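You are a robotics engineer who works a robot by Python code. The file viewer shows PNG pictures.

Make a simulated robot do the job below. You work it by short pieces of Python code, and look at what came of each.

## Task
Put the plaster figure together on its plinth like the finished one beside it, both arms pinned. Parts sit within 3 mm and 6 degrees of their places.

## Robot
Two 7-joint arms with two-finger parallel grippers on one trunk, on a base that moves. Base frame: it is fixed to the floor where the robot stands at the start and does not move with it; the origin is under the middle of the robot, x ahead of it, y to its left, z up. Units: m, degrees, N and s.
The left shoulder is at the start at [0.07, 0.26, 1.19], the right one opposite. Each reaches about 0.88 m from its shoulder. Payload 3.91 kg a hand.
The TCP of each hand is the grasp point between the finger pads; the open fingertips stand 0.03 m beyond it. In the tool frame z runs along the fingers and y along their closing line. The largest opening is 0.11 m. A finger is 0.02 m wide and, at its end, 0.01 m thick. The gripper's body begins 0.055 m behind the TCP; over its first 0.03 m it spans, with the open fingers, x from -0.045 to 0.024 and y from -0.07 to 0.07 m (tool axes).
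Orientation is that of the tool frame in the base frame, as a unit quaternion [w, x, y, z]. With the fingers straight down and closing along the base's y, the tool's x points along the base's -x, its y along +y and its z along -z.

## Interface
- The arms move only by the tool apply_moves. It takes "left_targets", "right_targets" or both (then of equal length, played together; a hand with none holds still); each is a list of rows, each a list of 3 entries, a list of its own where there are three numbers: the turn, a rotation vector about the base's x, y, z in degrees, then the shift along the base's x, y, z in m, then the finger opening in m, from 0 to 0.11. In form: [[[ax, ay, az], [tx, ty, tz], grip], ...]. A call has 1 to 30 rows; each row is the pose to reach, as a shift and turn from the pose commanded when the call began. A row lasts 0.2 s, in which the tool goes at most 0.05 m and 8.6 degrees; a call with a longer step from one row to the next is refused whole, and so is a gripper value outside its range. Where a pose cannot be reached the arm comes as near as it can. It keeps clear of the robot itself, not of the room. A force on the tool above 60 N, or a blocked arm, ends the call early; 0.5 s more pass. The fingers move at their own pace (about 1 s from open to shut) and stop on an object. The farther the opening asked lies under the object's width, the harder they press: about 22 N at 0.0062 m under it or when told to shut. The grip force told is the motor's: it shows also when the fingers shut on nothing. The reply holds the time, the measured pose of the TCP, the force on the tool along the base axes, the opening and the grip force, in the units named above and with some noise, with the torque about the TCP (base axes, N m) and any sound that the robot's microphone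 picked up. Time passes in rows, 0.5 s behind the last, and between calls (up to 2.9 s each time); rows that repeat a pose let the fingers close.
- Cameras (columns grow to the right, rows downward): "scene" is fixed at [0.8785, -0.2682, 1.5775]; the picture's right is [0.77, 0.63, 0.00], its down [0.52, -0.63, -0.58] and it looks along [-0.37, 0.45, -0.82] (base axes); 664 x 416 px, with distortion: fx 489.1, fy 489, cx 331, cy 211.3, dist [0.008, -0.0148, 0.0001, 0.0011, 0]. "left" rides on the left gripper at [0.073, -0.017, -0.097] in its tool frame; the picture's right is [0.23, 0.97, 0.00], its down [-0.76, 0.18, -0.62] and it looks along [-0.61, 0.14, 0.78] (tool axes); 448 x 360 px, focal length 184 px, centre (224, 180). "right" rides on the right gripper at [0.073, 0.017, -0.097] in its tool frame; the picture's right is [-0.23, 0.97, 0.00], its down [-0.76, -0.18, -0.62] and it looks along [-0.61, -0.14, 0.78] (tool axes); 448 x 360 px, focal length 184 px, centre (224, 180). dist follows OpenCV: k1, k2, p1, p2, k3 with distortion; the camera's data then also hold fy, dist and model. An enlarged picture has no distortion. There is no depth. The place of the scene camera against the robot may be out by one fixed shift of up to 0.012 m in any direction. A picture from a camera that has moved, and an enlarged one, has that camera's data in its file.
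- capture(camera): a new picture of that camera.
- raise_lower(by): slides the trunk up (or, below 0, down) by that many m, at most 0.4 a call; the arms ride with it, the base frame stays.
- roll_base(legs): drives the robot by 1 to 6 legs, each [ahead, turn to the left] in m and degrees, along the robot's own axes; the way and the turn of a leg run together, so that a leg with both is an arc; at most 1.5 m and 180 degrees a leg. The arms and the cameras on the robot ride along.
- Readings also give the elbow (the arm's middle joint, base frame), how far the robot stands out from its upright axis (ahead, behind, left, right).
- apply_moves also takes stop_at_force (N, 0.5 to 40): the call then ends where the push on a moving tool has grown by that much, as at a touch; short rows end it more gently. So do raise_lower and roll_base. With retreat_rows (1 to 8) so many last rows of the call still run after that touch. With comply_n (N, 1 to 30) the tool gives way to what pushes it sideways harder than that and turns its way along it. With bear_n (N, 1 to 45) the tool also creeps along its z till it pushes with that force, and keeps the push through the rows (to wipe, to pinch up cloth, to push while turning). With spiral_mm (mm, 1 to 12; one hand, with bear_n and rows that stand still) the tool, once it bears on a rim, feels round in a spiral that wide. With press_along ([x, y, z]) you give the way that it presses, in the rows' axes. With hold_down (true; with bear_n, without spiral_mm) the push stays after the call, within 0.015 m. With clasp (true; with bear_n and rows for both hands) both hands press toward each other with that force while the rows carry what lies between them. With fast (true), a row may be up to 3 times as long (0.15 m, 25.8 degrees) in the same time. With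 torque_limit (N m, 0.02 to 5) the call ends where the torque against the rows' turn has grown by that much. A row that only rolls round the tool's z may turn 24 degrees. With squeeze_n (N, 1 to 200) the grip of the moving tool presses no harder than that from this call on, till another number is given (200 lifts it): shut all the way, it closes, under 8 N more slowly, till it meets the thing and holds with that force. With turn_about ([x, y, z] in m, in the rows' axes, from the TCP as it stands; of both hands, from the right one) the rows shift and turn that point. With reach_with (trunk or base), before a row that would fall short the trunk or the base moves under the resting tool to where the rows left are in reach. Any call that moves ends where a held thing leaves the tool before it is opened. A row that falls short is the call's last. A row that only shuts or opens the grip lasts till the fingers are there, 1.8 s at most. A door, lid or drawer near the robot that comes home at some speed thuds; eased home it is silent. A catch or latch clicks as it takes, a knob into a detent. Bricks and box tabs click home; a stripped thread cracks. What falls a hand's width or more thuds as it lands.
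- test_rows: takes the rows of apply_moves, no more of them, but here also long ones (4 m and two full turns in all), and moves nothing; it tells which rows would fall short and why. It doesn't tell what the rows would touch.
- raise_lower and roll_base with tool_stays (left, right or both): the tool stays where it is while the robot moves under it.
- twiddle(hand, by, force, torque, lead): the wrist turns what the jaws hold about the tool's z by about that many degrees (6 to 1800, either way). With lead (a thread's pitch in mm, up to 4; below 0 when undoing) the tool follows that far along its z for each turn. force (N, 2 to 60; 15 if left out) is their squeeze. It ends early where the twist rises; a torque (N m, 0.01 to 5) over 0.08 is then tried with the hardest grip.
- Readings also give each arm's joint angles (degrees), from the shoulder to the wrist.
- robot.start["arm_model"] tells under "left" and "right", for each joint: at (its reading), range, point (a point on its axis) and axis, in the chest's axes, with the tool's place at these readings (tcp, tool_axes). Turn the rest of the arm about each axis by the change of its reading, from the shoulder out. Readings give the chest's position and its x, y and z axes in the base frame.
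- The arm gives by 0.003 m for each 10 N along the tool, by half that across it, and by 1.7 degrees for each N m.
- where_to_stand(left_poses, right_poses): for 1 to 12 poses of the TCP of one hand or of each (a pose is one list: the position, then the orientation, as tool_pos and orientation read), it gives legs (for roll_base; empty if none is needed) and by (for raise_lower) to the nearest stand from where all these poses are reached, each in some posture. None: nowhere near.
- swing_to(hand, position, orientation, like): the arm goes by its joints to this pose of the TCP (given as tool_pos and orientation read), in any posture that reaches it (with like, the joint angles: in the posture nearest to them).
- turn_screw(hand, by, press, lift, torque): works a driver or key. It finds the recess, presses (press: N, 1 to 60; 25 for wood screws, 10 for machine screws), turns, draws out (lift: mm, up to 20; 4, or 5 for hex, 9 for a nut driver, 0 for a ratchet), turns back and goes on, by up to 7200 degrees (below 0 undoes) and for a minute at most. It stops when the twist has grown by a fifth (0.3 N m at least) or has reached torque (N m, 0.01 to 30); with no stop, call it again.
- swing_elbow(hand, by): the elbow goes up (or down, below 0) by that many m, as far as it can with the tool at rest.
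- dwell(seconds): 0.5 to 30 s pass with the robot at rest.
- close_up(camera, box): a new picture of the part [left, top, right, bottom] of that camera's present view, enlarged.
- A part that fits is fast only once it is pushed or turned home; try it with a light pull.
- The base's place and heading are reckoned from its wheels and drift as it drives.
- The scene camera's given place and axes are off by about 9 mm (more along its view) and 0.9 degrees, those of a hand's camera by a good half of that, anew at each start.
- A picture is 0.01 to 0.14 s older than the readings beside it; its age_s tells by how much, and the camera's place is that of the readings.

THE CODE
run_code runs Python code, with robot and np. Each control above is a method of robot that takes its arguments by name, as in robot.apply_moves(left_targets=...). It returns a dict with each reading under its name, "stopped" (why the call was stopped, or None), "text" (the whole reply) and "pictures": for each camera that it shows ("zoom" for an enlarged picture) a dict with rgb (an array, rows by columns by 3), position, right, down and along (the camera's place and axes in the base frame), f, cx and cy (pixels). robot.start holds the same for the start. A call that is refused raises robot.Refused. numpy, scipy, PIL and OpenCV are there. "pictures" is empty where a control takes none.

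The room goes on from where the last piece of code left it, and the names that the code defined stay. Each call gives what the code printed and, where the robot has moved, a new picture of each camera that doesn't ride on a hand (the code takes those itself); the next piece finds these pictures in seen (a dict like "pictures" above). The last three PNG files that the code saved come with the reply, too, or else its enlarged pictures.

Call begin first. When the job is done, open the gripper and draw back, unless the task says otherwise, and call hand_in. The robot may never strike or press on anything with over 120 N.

Request:
begin()

```text
The code runs in /workdir/runs/start0.
time: 0.0
left_tool_pos: [0.5557, 0.3352, 1.0182]
left_orientation: [0.0, 0.0, 1.0, 0.0]
left_wrist_force: [0.3, 0.2, -0.4]
left_ft_torque: [-0.01, 0.03, 0.0]
left_opening: 0.1102
left_grasp_force: 0.0
left_joint angles: [112.2, 39.0, -110.2, 92.0, -83.6, 16.9, 140.9]
left_elbow: [0.3611, 0.4775, 1.2955]
right_tool_pos: [0.3086, -0.0668, 1.1014]
right_orientation: [0.0, 0.001, 1.0, -0.001]
right_wrist_force: [0.0, -0.3, 0.2]
right_ft_torque: [0.02, -0.01, 0.02]
right_opening: 0.1101
right_grasp_force: 0.1
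right_joint angles: [116.5, 9.3, -74.9, 136.3, -82.6, 31.6, -137.3]
right_elbow: [0.404, -0.2913, 1.3672]
trunk travel left (down, up): [-0.7, 0.24]
robot x, y, heading: [0.0003, -0.0021, 0.2]
stands out: [0.609, 0.284, 0.556, 0.37]
chest position: [0.0004, -0.0012, 1.1895]
chest axes: [[1.0, 0.0, -0.0002], [0.0, 1.0, -0.0001], [0.0002, 0.0001, 1.0]]
at 0 s; pictures: scene
```

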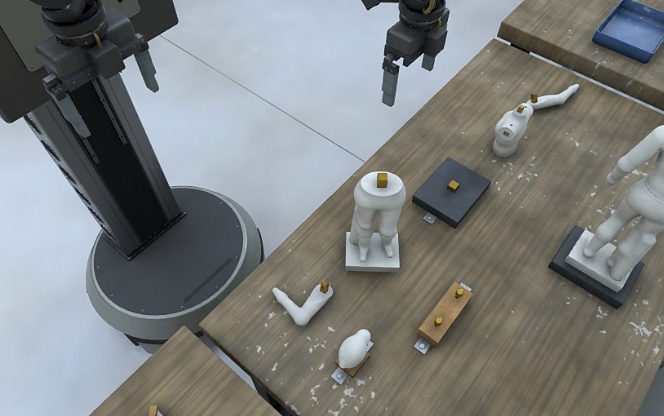

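```python
from PIL import Image
import json
print(robot.start.keys())
print(robot.start["arm_model"])
def save(p,name):
    Image.fromarray(p['rgb']).save(name)
r=robot.capture(camera='left'); save(r['pictures']['left'],'l.png')
print({k:v for k,v in r['pictures']['left'].items() if k!='rgb'})
r=robot.capture(camera='right'); save(r['pictures']['right'],'r.png')
r=robot.close_up(camera='scene',box=[250,130,520,400]); save(r['pictures']['zoom'],'z.png')
print({k:v for k,v in r['pictures']['zoom'].items() if k!='rgb'}, r['pictures']['zoom']['rgb'].shape)
print(r['text'])
```

```text
dict_keys(['stopped', 'text', 'time', 'left_tool_pos', 'left_orientation', 'left_wrist_force', 'left_ft_torque', 'left_opening', 'left_grasp_force', 'left_joint angles', 'left_elbow', 'right_tool_pos', 'right_orientation', 'right_wrist_force', 'right_ft_torque', 'right_opening', 'right_grasp_force', 'right_joint angles', 'right_elbow', 'trunk travel left (down, up)', 'robot x, y, heading', 'stands out', 'chest position', 'chest axes', 'pictures', 'arm_model'])
{'left': {'at': [112.23, 39.03, -110.19, 92.01, -83.65, 16.91, 140.89], 'range': [[-66.0, 170.0], [-23.0, 147.0], [-147.0, 147.0], [2.0, 144.0], [-84.0, 84.0], [-115.0, 115.0], [-172.0, 172.0]], 'point': [[0.0698, 0.1876, 0.0001], [0.0698, 0.26, 0.0001], [0.1514, 0.3315, 0.0335], [0.3629, 0.4757, 0.1084], [0.5372, 0.3202, 0.0928], [0.5547, 0.3344, 0.0186], [0.5547, 0.3344, -0.0364]], 'axis': [[0.0, -1.0, -0.0001], [-0.3785, -0.0001, 0.9256], [-0.719, -0.6297, -0.2941], [0.154, 0.2682, -0.951], [-0.7424, -0.6037, -0.2905], [-0.631, 0.7758, 0.0002], [0.0004, 0.0, 1.0]], 'slides': [False, False, False, False, False, False, False], 'tcp': [0.5546, 0.3344, -0.1714], 'tool_axes': [[-1.0, -0.0003, 0.0004], [-0.0003, 1.0, 0.0], [-0.0004, 0.0, -1.0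]]}, 'right': {'at': [116.55, 9.27, -74.87, 136.28, -82.65, 31.6, -137.3], 'range': [[-66.0, 170.0], [-23.0, 147.0], [-147.0, 147.0], [2.0, 144.0], [-84.0, 84.0], [-115.0, 115.0], [-172.0, 172.0]], 'point': [[0.0698, -0.1879, 0.0001], [0.0698, -0.2603, 0.0001], [0.17, -0.2786, 0.0501], [0.4045, -0.2918, 0.1764], [0.2795, -0.094, 0.1673], [0.3094, -0.0665, 0.1013], [0.3094, -0.0665, 0.0463]], 'axis': [[0.0, -1.0, -0.0001], [0.4471, 0.0001, -0.8945], [0.8828, -0.1612, 0.4413], [-0.4692, -0.2577, 0.8446], [0.6264, 0.5771, 0.524], [-0.6774, 0.7356, -0.0004], [0.0003, -0.0003, -1.0]], 'slides': [False, False, False, False, False, False, False], 'tcp': [0.3095, -0.0666, -0.0887], 'tool_axes': [[-1.0, 0.0011, -0.0003], [0.0011, 1.0, -0.0003], [0.0003, -0.0003, -1.0]]}}
{'position': array([0.4826, 0.3185, 1.1159]), 'right': array([-2.265e-01,  9.740e-01, -6.000e-04]), 'down': array([0.7626, 0.1777, 0.622 ]), 'along': array([ 0.606 ,  0.1405, -0.783 ]), 'f': 183.6, 'cx': 224.0, 'cy': 180.0, 'age_s': 0.052}
{'position': array([ 0.8785, -0.2682,  1.5775]), 'right': array([0.7727, 0.6348, 0.    ]), 'down': array([ 0.5185, -0.6311, -0.577 ]), 'along': array([-0.3663,  0.4458, -0.8167]), 'f': 752.0, 'cx': 249.2, 'cy': 124.9, 'age_s': 0.047} (415, 664, 3)
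1.54 times; it has an f, cx and cy of its own
at 0 s; pictures: l.png, r.png, z.png
```

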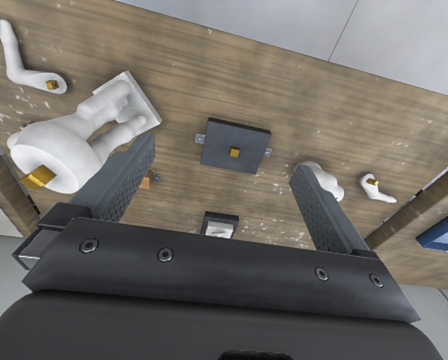

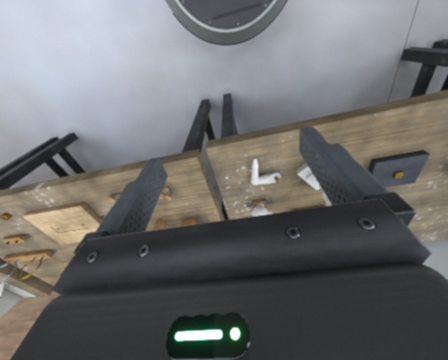

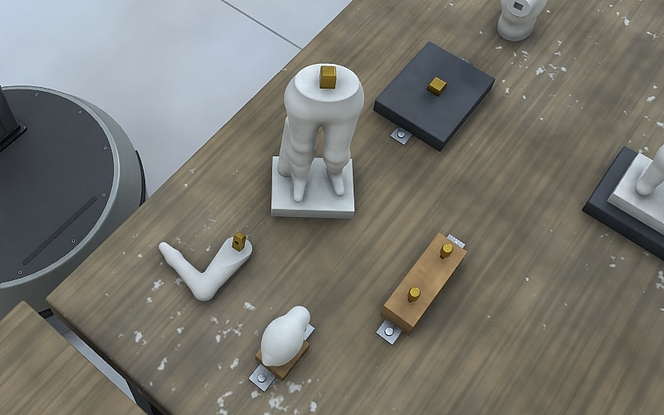

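```python
def zoom(cam,box,name):
    r=robot.close_up(camera=cam,box=box); p=r['pictures']['zoom']; save(p,name); return p
z1=zoom('scene',[470,70,600,160],'z1.png')
z2=zoom('scene',[540,110,664,320],'z2.png')
z3=zoom('scene',[320,160,440,280],'z3.png')
```

```text
at 0 s; pictures: z1.png, z2.png, z3.png
```

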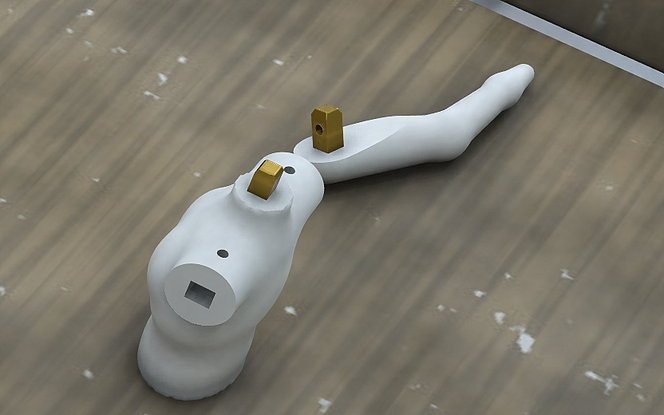

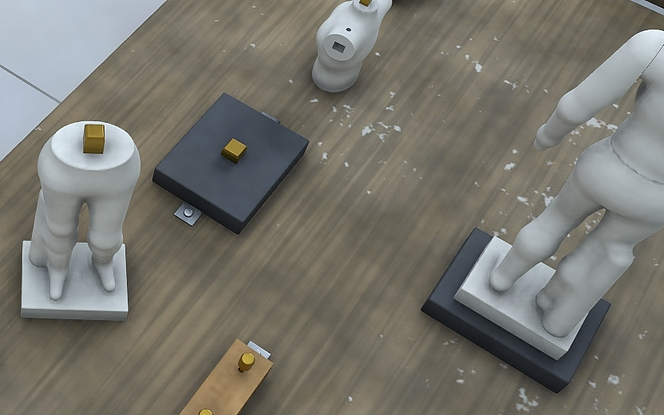

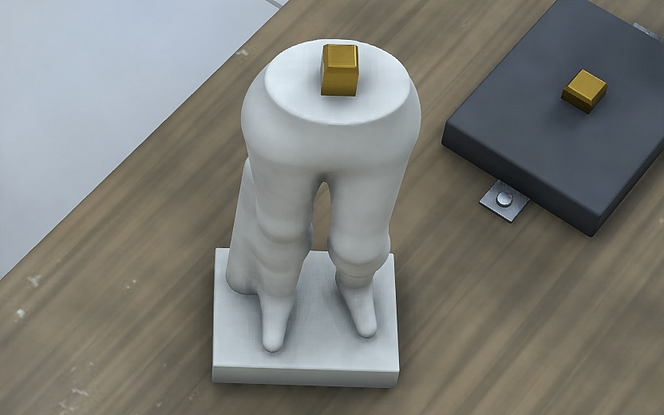

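```python
z4=zoom('scene',[260,270,360,335],'z4.png')
z5=zoom('scene',[310,320,410,390],'z5.png')
z6=zoom('scene',[390,275,500,360],'z6.png')
```

```text
at 0 s; pictures: z4.png, z5.png, z6.png
```

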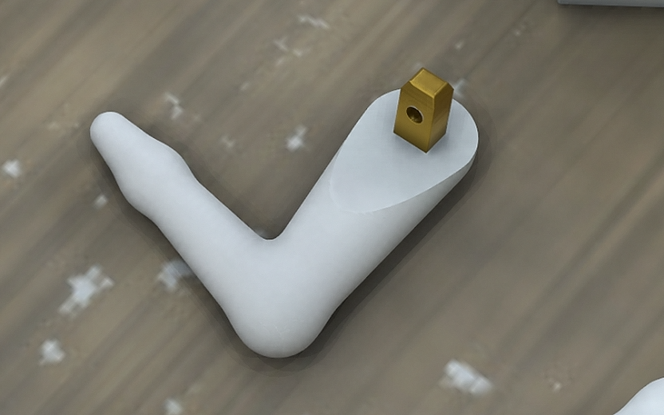

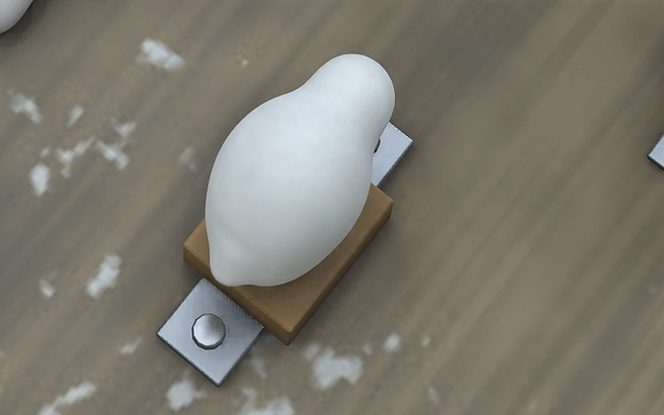

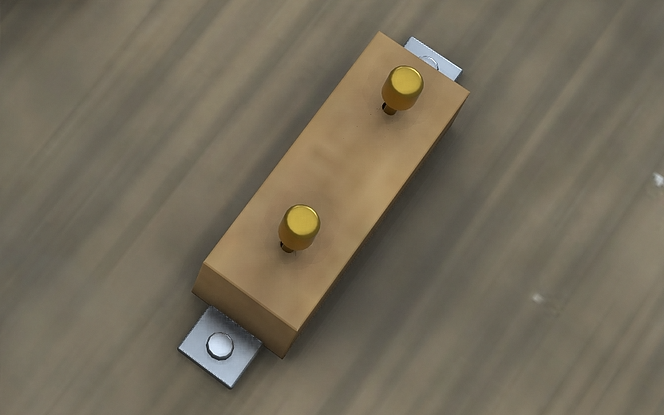

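```python
import cv2
from scipy.spatial.transform import Rotation as Rot
np.set_printoptions(precision=4,suppress=True,linewidth=160)
def ray(p,u,v):
    if 'dist' in p and p['dist'] is not None and np.any(p['dist']):
        K=np.array([[p['f'],0,p['cx']],[0,p.get('fy',p['f']),p['cy']],[0,0,1]],float)
        x,y=cv2.undistortPoints(np.array([[[u,v]]],float),K,np.array(p['dist'],float))[0,0]
    else:
        x=(u-p['cx'])/p['f']; y=(v-p['cy'])/p['f']
    d=np.array(p['right'])*x+np.array(p['down'])*y+np.array(p['along'])
    return np.array(p['position'],float), d/np.linalg.norm(d)
def proj(p,X):
    d=np.array(X,float)-p['position']
    z=d@p['along']
    return np.stack([p['cx']+p['f']*(d@p['right'])/z, p['cy']+p['f']*(d@p['down'])/z],-1)
def onz(p,u,v,z):
    o,d=ray(p,u,v); return o+d*(z-o[2])/d[2]
def tri(*obs):
    A=np.zeros((3,3));b=np.zeros(3);rs=[]
    for p,u,v in obs:
        o,d=ray(p,u,v); M=np.eye(3)-np.outer(d,d); A+=M;b+=M@o; rs.append((o,M))
    X=np.linalg.solve(A,b)
    return X,np.array([np.linalg.norm(M@(X-o)) for o,M in rs])
S=robot.start['pictures']['scene']
print({k:v for k,v in S.items() if k!='rgb'})
L0=robot.capture(camera='left')['pictures']['left']
R0=robot.capture(camera='right')['pictures']['right']
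print('plinth peg',tri((S,453,184),(L0,234,151),(R0,398,174)))
print('legs peg',tri((S,382,176),(L0,33,180)))
print('armA peg',tri((S,325,285),(L0,50,84)))
print('armB peg',tri((S,534,96),(L0,373,182)))
print('plinth tab',tri((S,430,218),(L0,200,139)))
```

```text
{'position': array([ 0.8785, -0.2682,  1.5775]), 'right': array([0.7727, 0.6348, 0.    ]), 'down': array([ 0.5185, -0.6311, -0.577 ]), 'along': array([-0.3663,  0.4458, -0.8167]), 'f': 489.1, 'cx': 331.0, 'cy': 211.3, 'fy': 489.0, 'dist': array([ 0.008 , -0.0148,  0.0001,  0.0011,  0.    ]), 'model': 'radial', 'age_s': 0.047}
plinth peg (array([0.6707, 0.3838, 0.7668]), array([0.0066, 0.0007, 0.0068]))
legs peg (array([0.6296, 0.164 , 0.978 ]), array([0.0014, 0.0014]))
armA peg (array([0.6136, 0.0408, 0.7665]), array([0.0026, 0.0026]))
armB peg (array([0.6785, 0.7455, 0.7664]), array([0.0046, 0.0046]))
plinth tab (array([0.6724, 0.3073, 0.739 ]), array([0.0005, 0.0005]))
at 0 s; pictures: none, as the robot has not moved
```

```python
ST={'last':robot.start}
GR={'left':0.11,'right':0.11}
def q2R(q): return Rot.from_quat([q[1],q[2],q[3],q[0]]).as_matrix()
def R2q(R):
    q=Rot.from_matrix(R).as_quat(); return [float(q[3]),float(q[0]),float(q[1]),float(q[2])]
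def upd(r):
    if 'left_tool_pos' in r: ST['last']=r
    return r
def pose(h):
    r=ST['last']; return np.array(r[h+'_tool_pos'],float), q2R(r[h+'_orientation'])
def brief(h,r=None):
    r=r or ST['last']
    print(h,'t',r['time'],'pos',r[h+'_tool_pos'],'q',r[h+'_orientation'],'F',r[h+'_wrist_force'],'T',r[h+'_ft_torque'],'open',r[h+'_opening'],'gf',r[h+'_grasp_force'],'stopped',r['stopped'])
def rows_to(h,pos=None,R=None,grip=None,step=0.04,astep=7,n=None):
    p0,R0_=pose(h)
    dp=np.zeros(3) if pos is None else np.array(pos,float)-p0
    rv=np.zeros(3) if R is None else Rot.from_matrix(R@R0_.T).as_rotvec(degrees=True)
    g=GR[h] if grip is None else grip
    if n is None: n=max(1,int(np.ceil(max(np.linalg.norm(dp)/step,np.linalg.norm(rv)/astep))))
    return [[(rv*(i+1)/n).tolist(),(dp*(i+1)/n).tolist(),g] for i in range(n)]
def go(h,pos=None,R=None,grip=None,step=0.04,astep=7,quiet=False,**kw):
    for it in range(6):
        rows=rows_to(h,pos,R,grip,step,astep)
        more=len(rows)>30
        r=upd(robot.apply_moves(**{h+'_targets':rows[:30]},**kw))
        if grip is not None: GR[h]=grip
        if r['stopped'] or not more: break
    if not quiet or r['stopped']: brief(h,r)
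    if r['stopped']: print(r['text'][:600])
    return r
def rel(h,d=(0,0,0),rv=(0,0,0),grip=None,n=None,step=0.04,hold=0,quiet=False,**kw):
    d=np.array(d,float); rv=np.array(rv,float); g=GR[h] if grip is None else grip
    if n is None: n=max(1,int(np.ceil(max(np.linalg.norm(d)/step,np.linalg.norm(rv)/7))))
    rows=[[(rv*(i+1)/n).tolist(),(d*(i+1)/n).tolist(),g] for i in range(n)]
    rows+= [rows[-1]]*hold
    r=upd(robot.apply_moves(**{h+'_targets':rows},**kw)); GR[h]=g
    if not quiet or r['stopped']: brief(h,r)
    return r
def test(h,pos,R):
    rows=rows_to(h,pos,R,n=None,step=0.1,astep=15)
    r=robot.test_rows(**{h+'_targets':rows}); return r['text']
def toolR(z,y):
    z=np.array(z,float); z/=np.linalg.norm(z); y=np.array(y,float); y-=z*(y@z); y/=np.linalg.norm(y)
    return np.stack([np.cross(y,z),y,z],1)
def Rz(a): return Rot.from_euler('z',a,degrees=True).as_matrix()
def Ry(a): return Rot.from_euler('y',a,degrees=True).as_matrix()
def Rx(a): return Rot.from_euler('x',a,degrees=True).as_matrix()
DOWN=toolR([0,0,-1],[0,1,0])
def cap(cam,name=None,scale=2):
    p=robot.capture(camera=cam)['pictures'][cam]
    if name:
        im=Image.fromarray(p['rgb']); im.resize((im.width*scale,im.height*scale),Image.LANCZOS).save(name)
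    return p
# camera mounts
CAM={}
for h,p in (('left',L0),('right',R0)):
    t,R=pose(h)
    CAM[h]=(R.T@(p['position']-t), R.T@np.stack([p['right'],p['down'],p['along']],1))
    print(CAM[h])
for n,uv,z in [('ref plinth',(596,267),0.755),('pin1',(438,321),0.78),('pin2',(459,292),0.78),('head',(354,349),0.79),('torso',(505,148),0.74),('legs base',(372,250),0.755),('table corner',(200,327),0.735),('table corner2',(494,39),0.735)]:
    print(n,onz(S,*uv,z))
```

```text
(array([ 0.0731, -0.0167, -0.0977]), array([[ 0.2265, -0.7626, -0.606 ],
       [ 0.974 ,  0.1777,  0.1405],
       [ 0.0006, -0.622 ,  0.783 ]]))
(array([ 0.0698,  0.0193, -0.0971]), array([[-0.2269, -0.7618, -0.6069],
       [ 0.9739, -0.1779, -0.1407],
       [-0.0007, -0.623 ,  0.7822]]))
ref plinth [0.9811 0.4003 0.755 ]
pin1 [0.8099 0.1053 0.78  ]
pin2 [0.8094 0.1758 0.78  ]
head [ 0.7304 -0.0285  0.79  ]
torso [0.6991 0.5813 0.74  ]
legs base [0.63   0.1601 0.755 ]
table corner [ 0.4802 -0.1564  0.735 ]
table corner2 [0.4779 0.9382 0.735 ]
at 0 s; pictures: none, as the robot has not moved
```

```python
for i in range(4):
    r=upd(robot.dwell(seconds=0.5))
    print(r['left_tool_pos'],r['left_orientation'],r['right_tool_pos'],r['right_orientation'],r['robot x, y, heading'],r['chest position'])
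    print(cap('left')['position'],cap('right')['position'])
print(r['text'])
```

```text
[0.5557, 0.3351, 1.0183] [0.0, 0.0, 1.0, 0.0] [0.3087, -0.0669, 1.1014] [0.0, 0.001, 1.0, -0.001] [0.0003, -0.0021, 0.2] [0.0004, -0.0012, 1.1895]
[0.4826 0.3185 1.116 ] [ 0.2388 -0.0473  1.1985]
[0.5557, 0.3351, 1.0182] [0.0, 0.0, 1.0, 0.0] [0.3087, -0.0668, 1.1014] [0.0, 0.001, 1.0, -0.001] [0.0003, -0.0021, 0.2] [0.0004, -0.0012, 1.1895]
[0.4826 0.3185 1.1159] [ 0.2388 -0.0473  1.1985]
[0.5557, 0.3352, 1.0182] [0.0, 0.0, 1.0, 0.0] [0.3087, -0.0668, 1.1014] [0.0, 0.001, 1.0, -0.001] [0.0003, -0.0021, 0.2] [0.0004, -0.0012, 1.1895]
[0.4826 0.3185 1.1159] [ 0.2388 -0.0473  1.1985]
[0.5557, 0.3352, 1.0182] [0.0, 0.0, 1.0, 0.0] [0.3087, -0.0668, 1.1014] [0.0, 0.001, 1.0, -0.001] [0.0003, -0.0021, 0.2] [0.0004, -0.0012, 1.1895]
[0.4826 0.3185 1.1159] [ 0.2388 -0.0473  1.1985]
time: 2.0
left_tool_pos: [0.5557, 0.3352, 1.0182]
left_orientation: [0.0, 0.0, 1.0, 0.0]
left_wrist_force: [0.0, -1.0, 0.0]
left_mean force: [-0.16, 0.08, -0.31]
left_ft_torque: [0.01, 0.02, -0.02]
left_opening: 0.1102
left_grasp_force: 0.1
left_joint angles: [112.2, 39.0, -110.2, 92.0, -83.6, 16.9, 140.9]
left_elbow: [0.3611, 0.4775, 1.2955]
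right_tool_pos: [0.3087, -0.0668, 1.1014]
right_orientation: [0.0, 0.001, 1.0, -0.001]
right_wrist_force: [-0.8, 0.2, -0.6]
right_mean force: [0.08, -0.12, -0.14]
right_ft_torque: [-0.01, 0.01, -0.06]
right_opening: 0.1101
right_grasp_force: 0.1
right_joint angles: [116.5, 9.3, -74.9, 136.3, -82.7, 31.6, -137.3]
right_elbow: [0.404, -0.2913, 1.3672]
trunk travel left (down, up): [-0.7, 0.24]
robot x, y, heading: [0.0003, -0.0021, 0.2]
stands out: [0.609, 0.284, 0.556, 0.37]
chest position: [0.0004, -0.0012, 1.1895]
chest axes: [[1.0, 0.0, -0.0002], [0.0, 1.0, -0.0001], [0.0002, 0.0001, 1.0]]
at 2 s; pictures: scene
```

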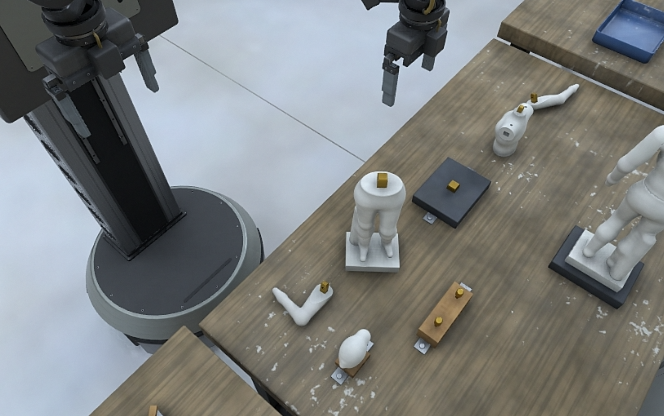

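```python
R=Ry(-45)@DOWN
print(test('left',[0.68,0.40,1.22],R))
go('left',[0.58,0.36,1.2],DOWN)
go('left',[0.68,0.40,1.22],R)
print(ST['last']['left_joint angles'])
V1=cap('left','l.png')
```

```text
every row is in reach
left t 3.5 pos [0.5801, 0.3579, 1.1997] q [-0.001, 0.0, 1.0, -0.001] F [-0.3, 0.5, 1.0] T [0.03, 0.0, 0.0] open 0.1102 gf 0.0 stopped None
left t 5.4 pos [0.6791, 0.4007, 1.2199] q [0.382, -0.001, 0.924, 0.0] F [0.0, 0.3, -0.7] T [0.02, 0.01, -0.01] open 0.1102 gf 0.0 stopped None
[136.0, 44.4, -124.7, 88.0, -56.2, 1.8, 134.1]
at 5 s; pictures: scene, l.png
```

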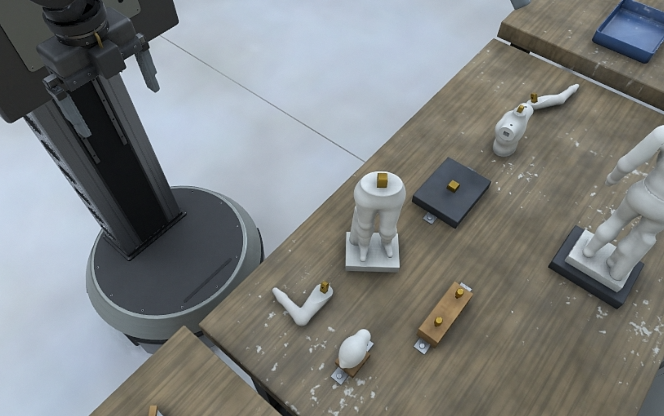

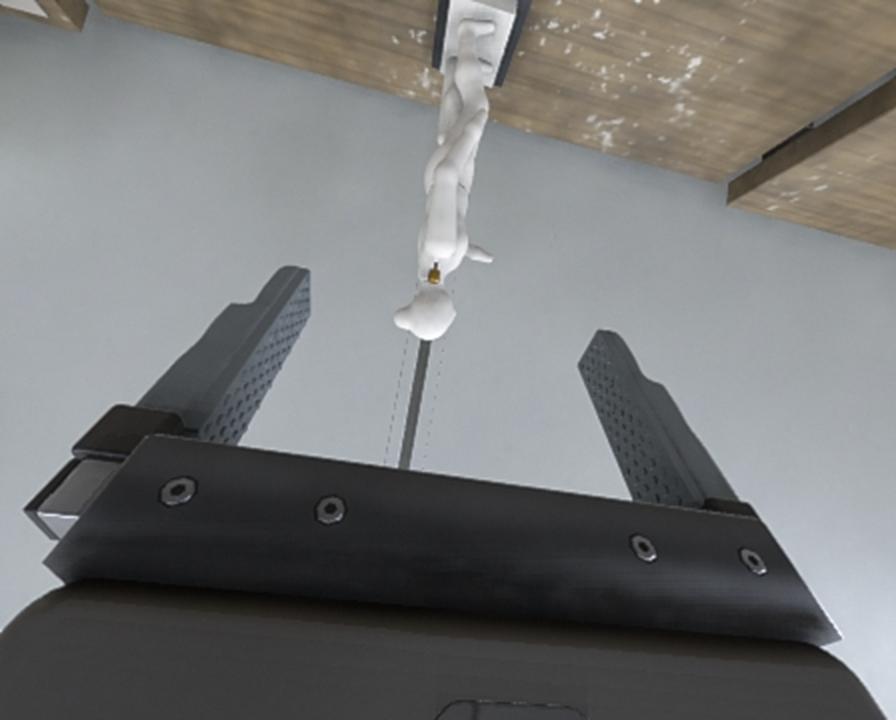

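```python
def zoom(cam,box,name=None,rot=False):
    r=robot.close_up(camera=cam,box=box); p=r['pictures']['zoom']
    if name:
        im=Image.fromarray(p['rgb'])
        if rot: im=im.rotate(180)
        if im.width<600: im=im.resize((im.width*2,im.height*2),Image.LANCZOS)
        im.save(name)
    return p
Z=zoom('left',[120,0,340,180],'z1.png',True)
Z2=zoom('left',[175,100,275,180],'z2.png',True)
print(Z['rgb'].shape,Z2['f'])
Z3=zoom('scene',[544,110,664,215],'z3.png')
```

```text
(360, 448, 3) 822.5
at 5 s; pictures: z1.png, z2.png, z3.png
```

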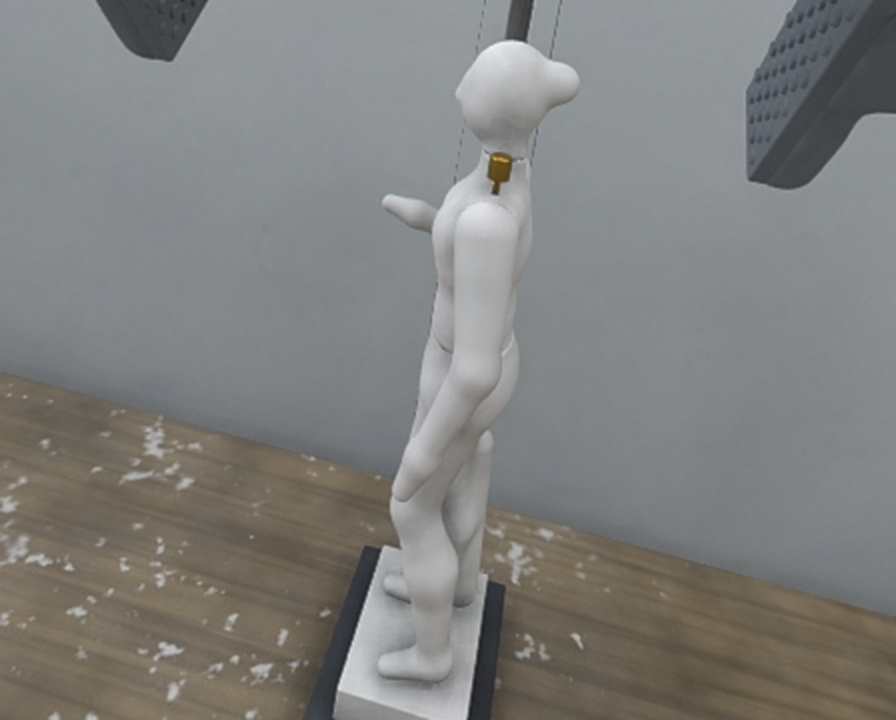

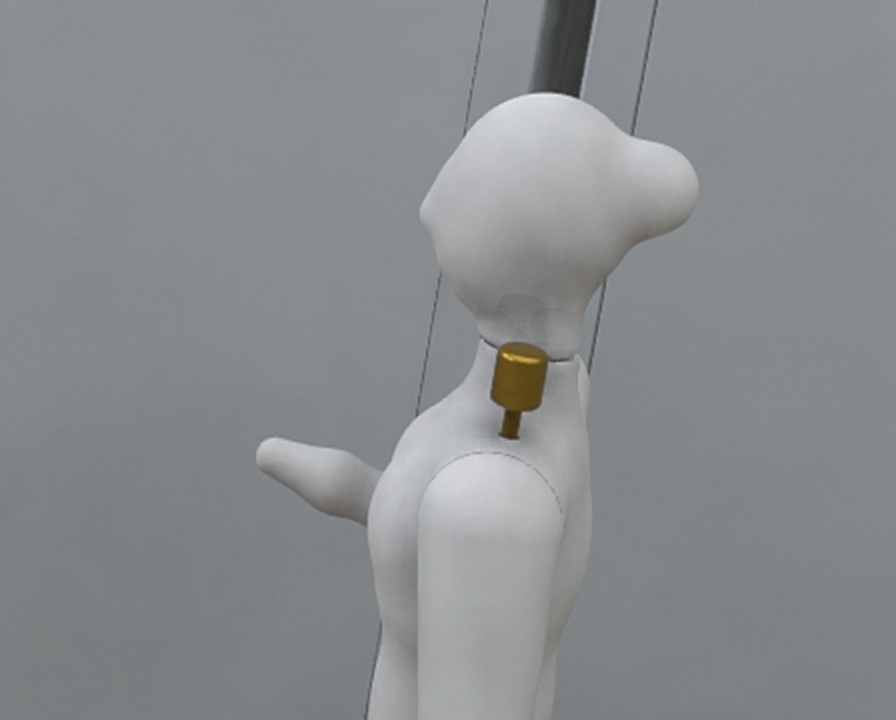

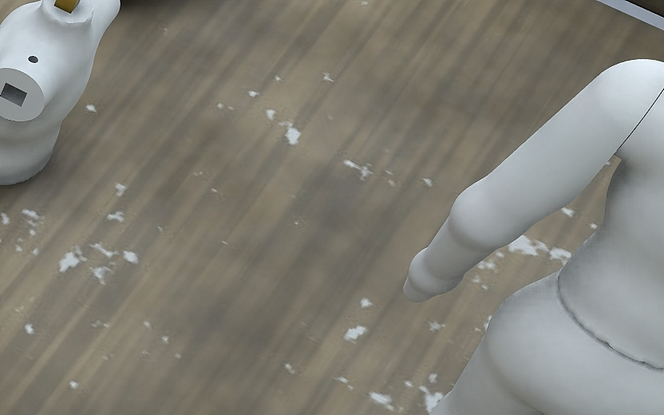

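```python
import time
def hires(cam,k=3,box=None):
    base=robot.capture(camera=cam)['pictures'][cam]
    H,W=base['rgb'].shape[:2]
    if box is None: box=[0,0,W,H] if cam=='scene' else [0,0,W,240]
    tw,th=W/k,H/k
    f=base['f']*k; cx=(base['cx']-box[0])*k; cy=(base['cy']-box[1])*k
    OW,OH=int((box[2]-box[0])*k),int((box[3]-box[1])*k)
    out=np.zeros((OH,OW,3),np.uint8)
    nx=int(np.ceil((box[2]-box[0])/(tw-3)-1e-6)); ny=int(np.ceil((box[3]-box[1])/(th-3)-1e-6))
    xs=np.linspace(box[0],max(box[0],box[2]-tw),nx); ys=np.linspace(box[1],max(box[1],box[3]-th),ny)
    for y in ys:
        for x in xs:
            x=min(x,W-tw); y=min(y,H-th)
            z=robot.close_up(camera=cam,box=[float(x),float(y),float(x+tw),float(y+th)])['pictures']['zoom']
            s=f/z['f']
            # pixel-index coordinates -> continuous (+0.5)
            M=np.array([[s,0,cx-s*z['cx']+0.5*s-0.5],[0,s,cy-s*z['cy']+0.5*s-0.5]])
            w=cv2.warpAffine(z['rgb'],M,(OW,OH),flags=cv2.INTER_CUBIC,borderMode=cv2.BORDER_REPLICATE)
            m=cv2.warpAffine(np.ones(z['rgb'].shape[:2],np.uint8),M,(OW,OH),flags=cv2.INTER_NEAREST)>0
            out[m]=w[m]
    p=dict(rgb=out,position=base['position'],right=base['right'],down=base['down'],along=base['along'],f=f,cx=cx,cy=cy,cam=cam)
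    if cam!='scene':
        p['tcp'],p['R']=pose(cam); p['open']=ST['last'][cam+'_opening']
    return p
t0=time.time()
P=hires('left'); print(time.time()-t0,P['rgb'].shape); save(P,'h.png')
VL=[P]
```

```text
6.543185710906982 (720, 1344, 3)
at 5 s; pictures: h.png
```

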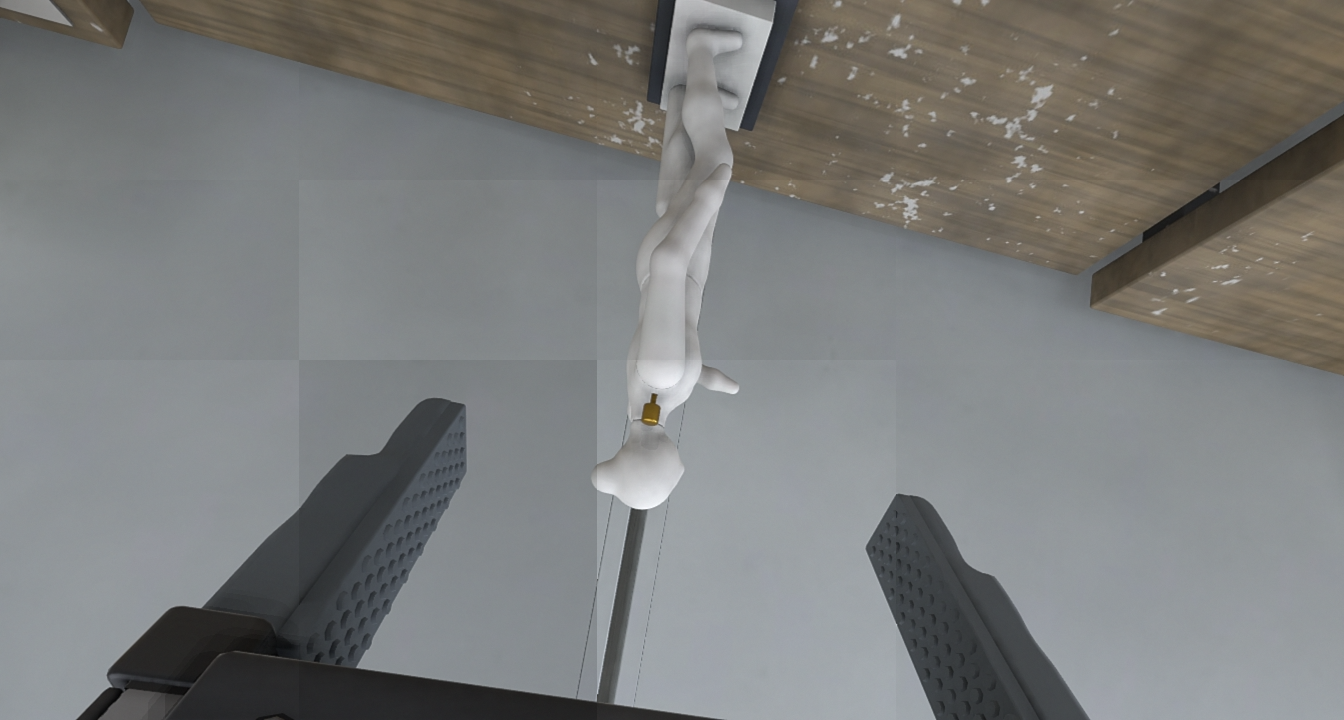

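```python
poses=[([0.68,0.40,1.02],Ry(15)@DOWN),
       ([0.70,0.45,1.00],Rz(35)@Ry(10)@DOWN),
       ([0.70,0.55,1.05],Rz(70)@Ry(10)@DOWN),
       ([0.72,0.62,1.02],Rz(10)@Ry(20)@DOWN),
       ([0.66,0.60,1.02],Rz(-25)@Rx(-15)@DOWN),
       ([0.64,0.42,1.00],Rx(20)@DOWN)]
for p,R in poses:
    print(test('left',p,R))
    r=go('left',p,R); print(r['left_joint angles'])
    upd(robot.dwell(seconds=0.5))
    VL.append(hires('left'))
for i in (1,3,4): save(VL[i],f'h{i}.png')
```

```text
left hand would fall short: row 3, 4 (row 3: joint 3 at its end (1 is at the shoulder); short by 0.006 m and 2.0 degrees; the last pose is in reach with the trunk moved by 0.15 m; with reach_with the robot looks for a place from which the rows are in reach)
left t 8.1 pos [0.6799, 0.3994, 1.0755] q [0.017, 0.0, 1.0, 0.0] F [1.0, 0.0, 0.2] T [-0.04, 0.0, 0.02] open 0.1102 gf 0.0 stopped None
[112.5, 14.8, -146.1, 33.1, -79.0, 52.6, 103.5]
left hand would fall short: row 1, 2, 3 (row 1: joint 3 at its end (1 is at the shoulder); short by 0.03 m and 12.0 degrees; another posture of the arm reaches the last pose; with reach_with the robot looks for a place from which the rows are in reach)
left t 9.9 pos [0.6783, 0.4001, 1.0749] q [0.017, 0.0, 1.0, 0.0] F [-0.6, -0.1, -0.4] T [0.0, 0.0, 0.0] open 0.1102 gf 0.1 stopped None
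[112.5, 15.3, -144.9, 33.6, -79.4, 51.3, 103.3]
left hand would fall short: row 1, 2, 3, 4, 5 (row 1: joint 3 at its end (1 is at the shoulder); short by 0.029 m and 13.0 degrees; no clear posture reaches the last pose from here; it does with the base 0.1 m ahead and 0.0 to the left and the trunk moved by 0.15; it does with the tool turned by [13.0, -27.0, 4.0] degrees about the base axes; with reach_with the robot looks for a place from which the rows are in reach)
left t 10.9 pos [0.6781, 0.4019, 1.075] q [0.014, -0.013, 1.0, -0.003] F [0.1, -0.4, 0.7] T [0.02, 0.0, 0.02] open 0.1102 gf 0.2 stopped None
[112.1, 14.5, -147.9, 32.2, -78.8, 54.6, 104.2]
left hand would fall short: row 1, 2, 3 (row 1: joint 3 at its end (1 is at the shoulder); short by 0.076 m and 8.0 degrees; no clear posture reaches the last pose from here; it does with the base 0.2 m ahead and 0.0 to the left; with reach_with the robot looks for a place from which the rows are in reach)
left t 11.8 pos [0.6784, 0.4023, 1.0728] q [0.014, -0.013, 1.0, -0.002] F [-0.5, 0.1, -0.2] T [0.02, -0.01, -0.01] open 0.1102 gf 0.1 stopped None
[112.0, 14.7, -147.4, 32.3, -78.9, 54.1, 104.1]
left hand would fall short: row 1, 2, 3 (row 1: joint 3 at its end (1 is at the shoulder); short by 0.058 m and 8.0 degrees; no clear posture reaches the last pose from here; it does with the base 0.1 m ahead and 0.0 to the left; it does with the tool turned by [27.0, -13.0, 0.0] degrees about the base axes; with reach_with the robot looks for a place from which the rows are in reach)
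left t 12.9 pos [0.6762, 0.4124, 1.0702] q [0.016, 0.001, 1.0, -0.013] F [0.8, 0.0, 0.5] T [0.01, 0.04, 0.02] open 0.1102 gf 0.0 stopped None
[111.4, 16.0, -146.0, 31.3, -79.8, 53.6, 100.6]
every row is in reach
left t 14.7 pos [0.6388, 0.4194, 0.9995] q [0.001, 0.0, 0.985, 0.174] F [-0.2, -0.6, 0.1] T [0.02, 0.01, 0.01] open 0.1102 gf 0.1 stopped None
[111.6, 22.4, -134.7, 62.1, -79.5, 17.7, 123.2]
at 15 s; pictures: scene, h1.png, h3.png, h4.png
```

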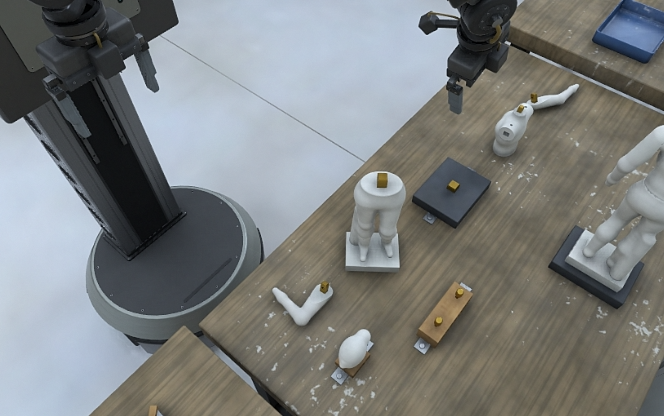

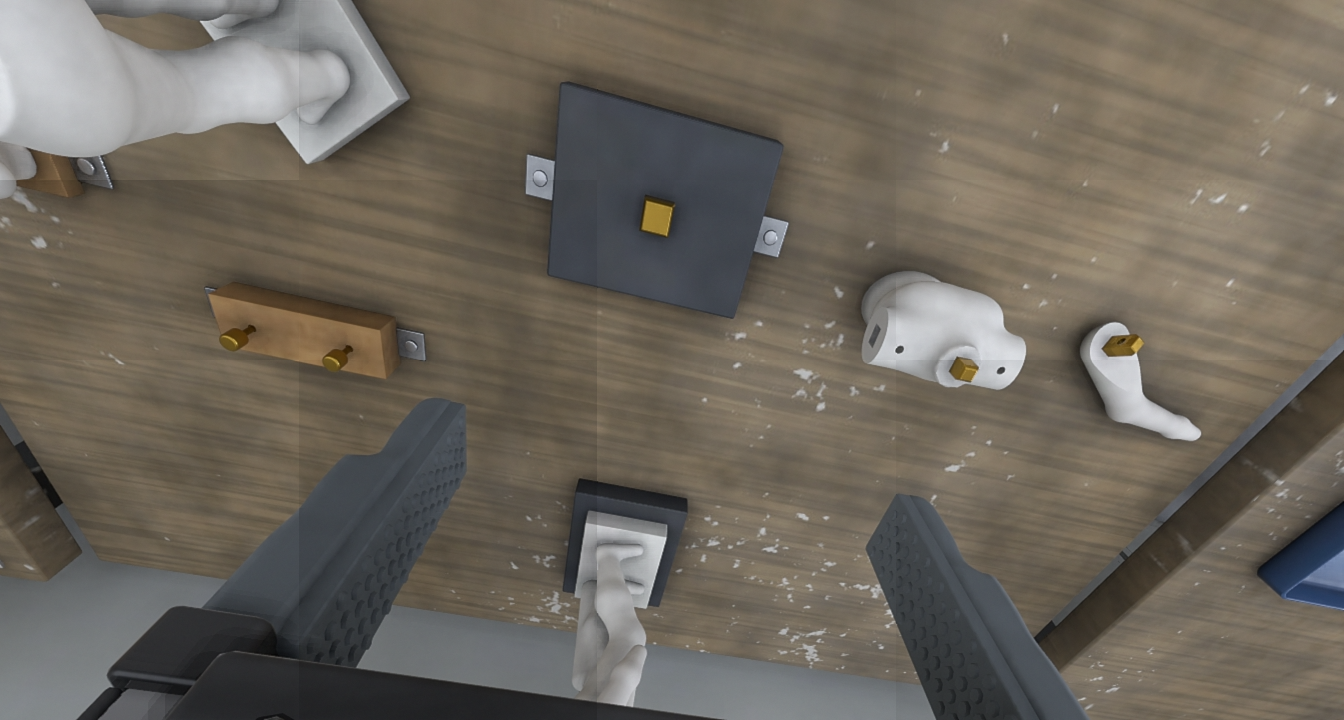

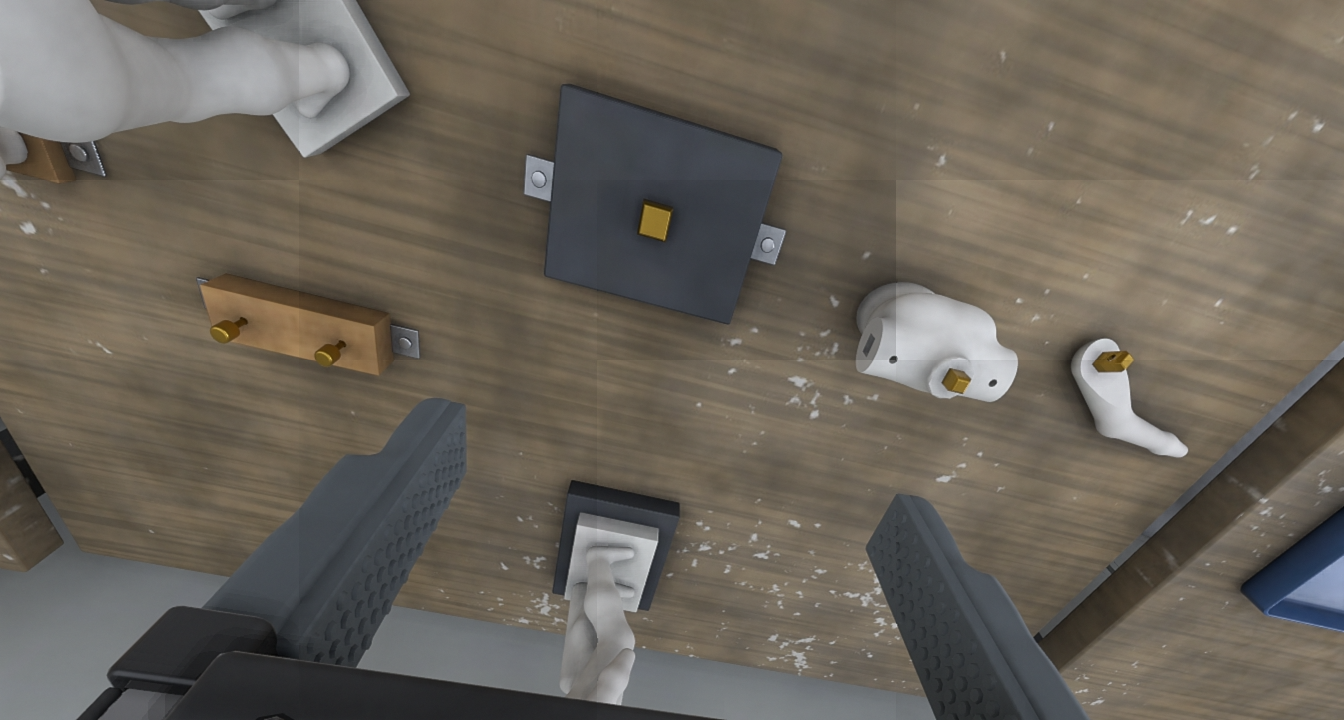

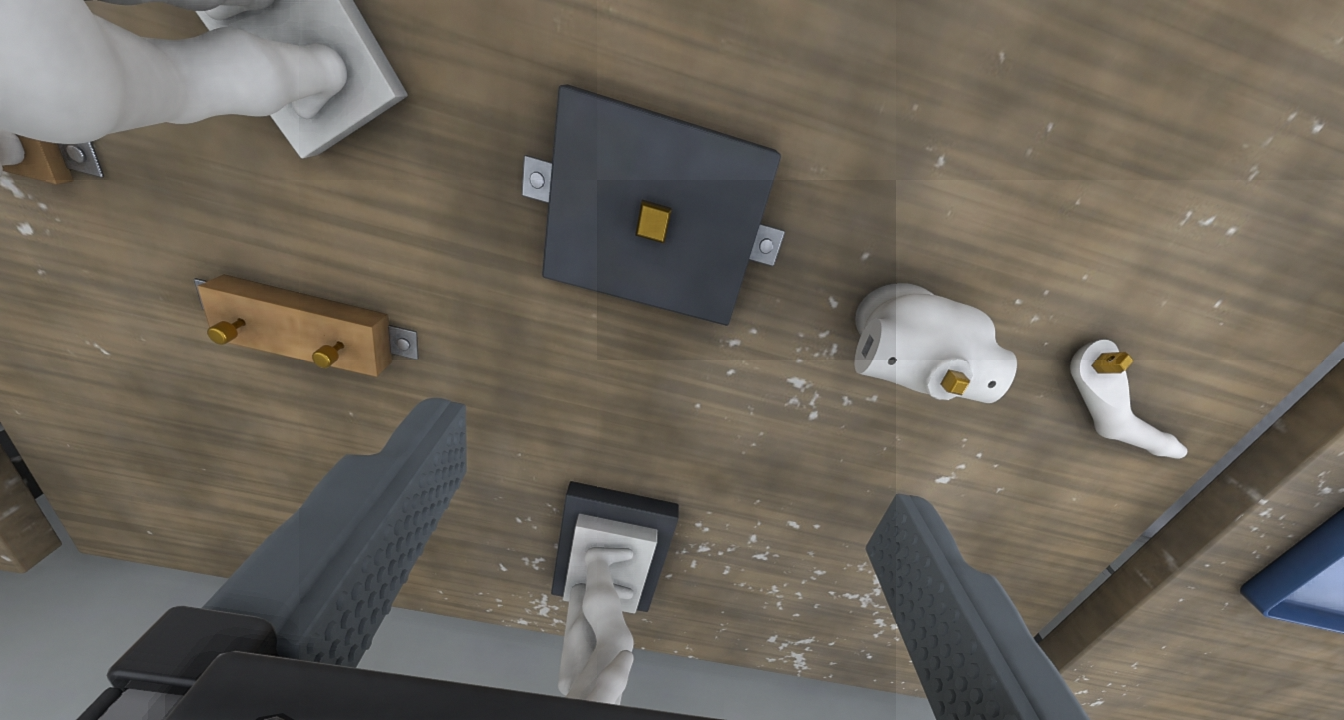

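```python
P=VL[1]
for n,uvs,z in [('plinth',[(562,82),(784,144),(735,318),(548,275)],0.755),('peg',[(647,199),(675,204),(669,237),(641,232)],0.768),
                ('ref plinth',[(576,492),(687,507),(659,607),(564,592)],0.755),('ref base',[(588,522),(667,533),(648,608),(575,599)],0.775)]:
    X=np.array([onz(P,u,v,z) for u,v in uvs]); print(n,X[:,:2].round(4).tolist(),np.linalg.norm(X-np.roll(X,-1,0),axis=1))
print(ST['last']['text'])
save(VL[6],'h.png')
zoom('scene',[540,215,664,315],'z1.png'); zoom('scene',[395,150,515,235],'z2.png')
```

```text
plinth [[0.6228, 0.3193], [0.6211, 0.4554], [0.7281, 0.4575], [0.73, 0.3204]] [0.1361 0.1071 0.1372 0.1073]
peg [[0.6668, 0.3793], [0.6654, 0.3971], [0.6845, 0.3976], [0.6858, 0.3791]] [0.0179 0.0191 0.0185 0.019 ]
ref plinth [[0.9126, 0.3616], [0.9056, 0.4658], [1.0472, 0.4696], [1.048, 0.3646]] [0.1044 0.1416 0.105  0.1354]
ref base [[0.929, 0.3774], [0.9249, 0.4511], [1.0301, 0.4544], [1.0344, 0.3777]] [0.0738 0.1052 0.0769 0.1054]
time: 15.2
left_tool_pos: [0.6387, 0.4186, 0.9996]
left_orientation: [0.002, 0.0, 0.985, 0.174]
left_wrist_force: [0.3, -0.5, 0.2]
left_mean force: [0.21, -0.12, 0.45]
left_ft_torque: [-0.02, 0.04, 0.01]
left_opening: 0.1102
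left_grasp_force: 0.1
left_joint angles: [111.6, 22.4, -134.6, 62.1, -79.5, 17.7, 123.3]
left_elbow: [0.4099, 0.3842, 1.3015]
right_tool_pos: [0.3098, -0.0668, 1.1011]
right_orientation: [0.0, 0.001, 1.0, -0.001]
right_wrist_force: [0.0, 0.3, -0.5]
right_mean force: [-0.48, -0.31, -0.14]
right_ft_torque: [0.02, 0.01, 0.01]
right_opening: 0.1101
right_grasp_force: 0.1
right_joint angles: [116.6, 9.3, -74.8, 136.2, -82.7, 31.7, -137.4]
right_elbow: [0.4049, -0.2924, 1.3659]
trunk travel left (down, up): [-0.7, 0.24]
robot x, y, heading: [0.0003, -0.0021, 0.2]
stands out: [0.692, 0.284, 0.491, 0.37]
chest position: [0.0001, 0.0007, 1.1895]
chest axes: [[1.0, 0.0, -0.0002], [0.0, 1.0, -0.0002], [0.0002, 0.0002, 1.0]]
at 15 s; pictures: h.png, z1.png, z2.png
```

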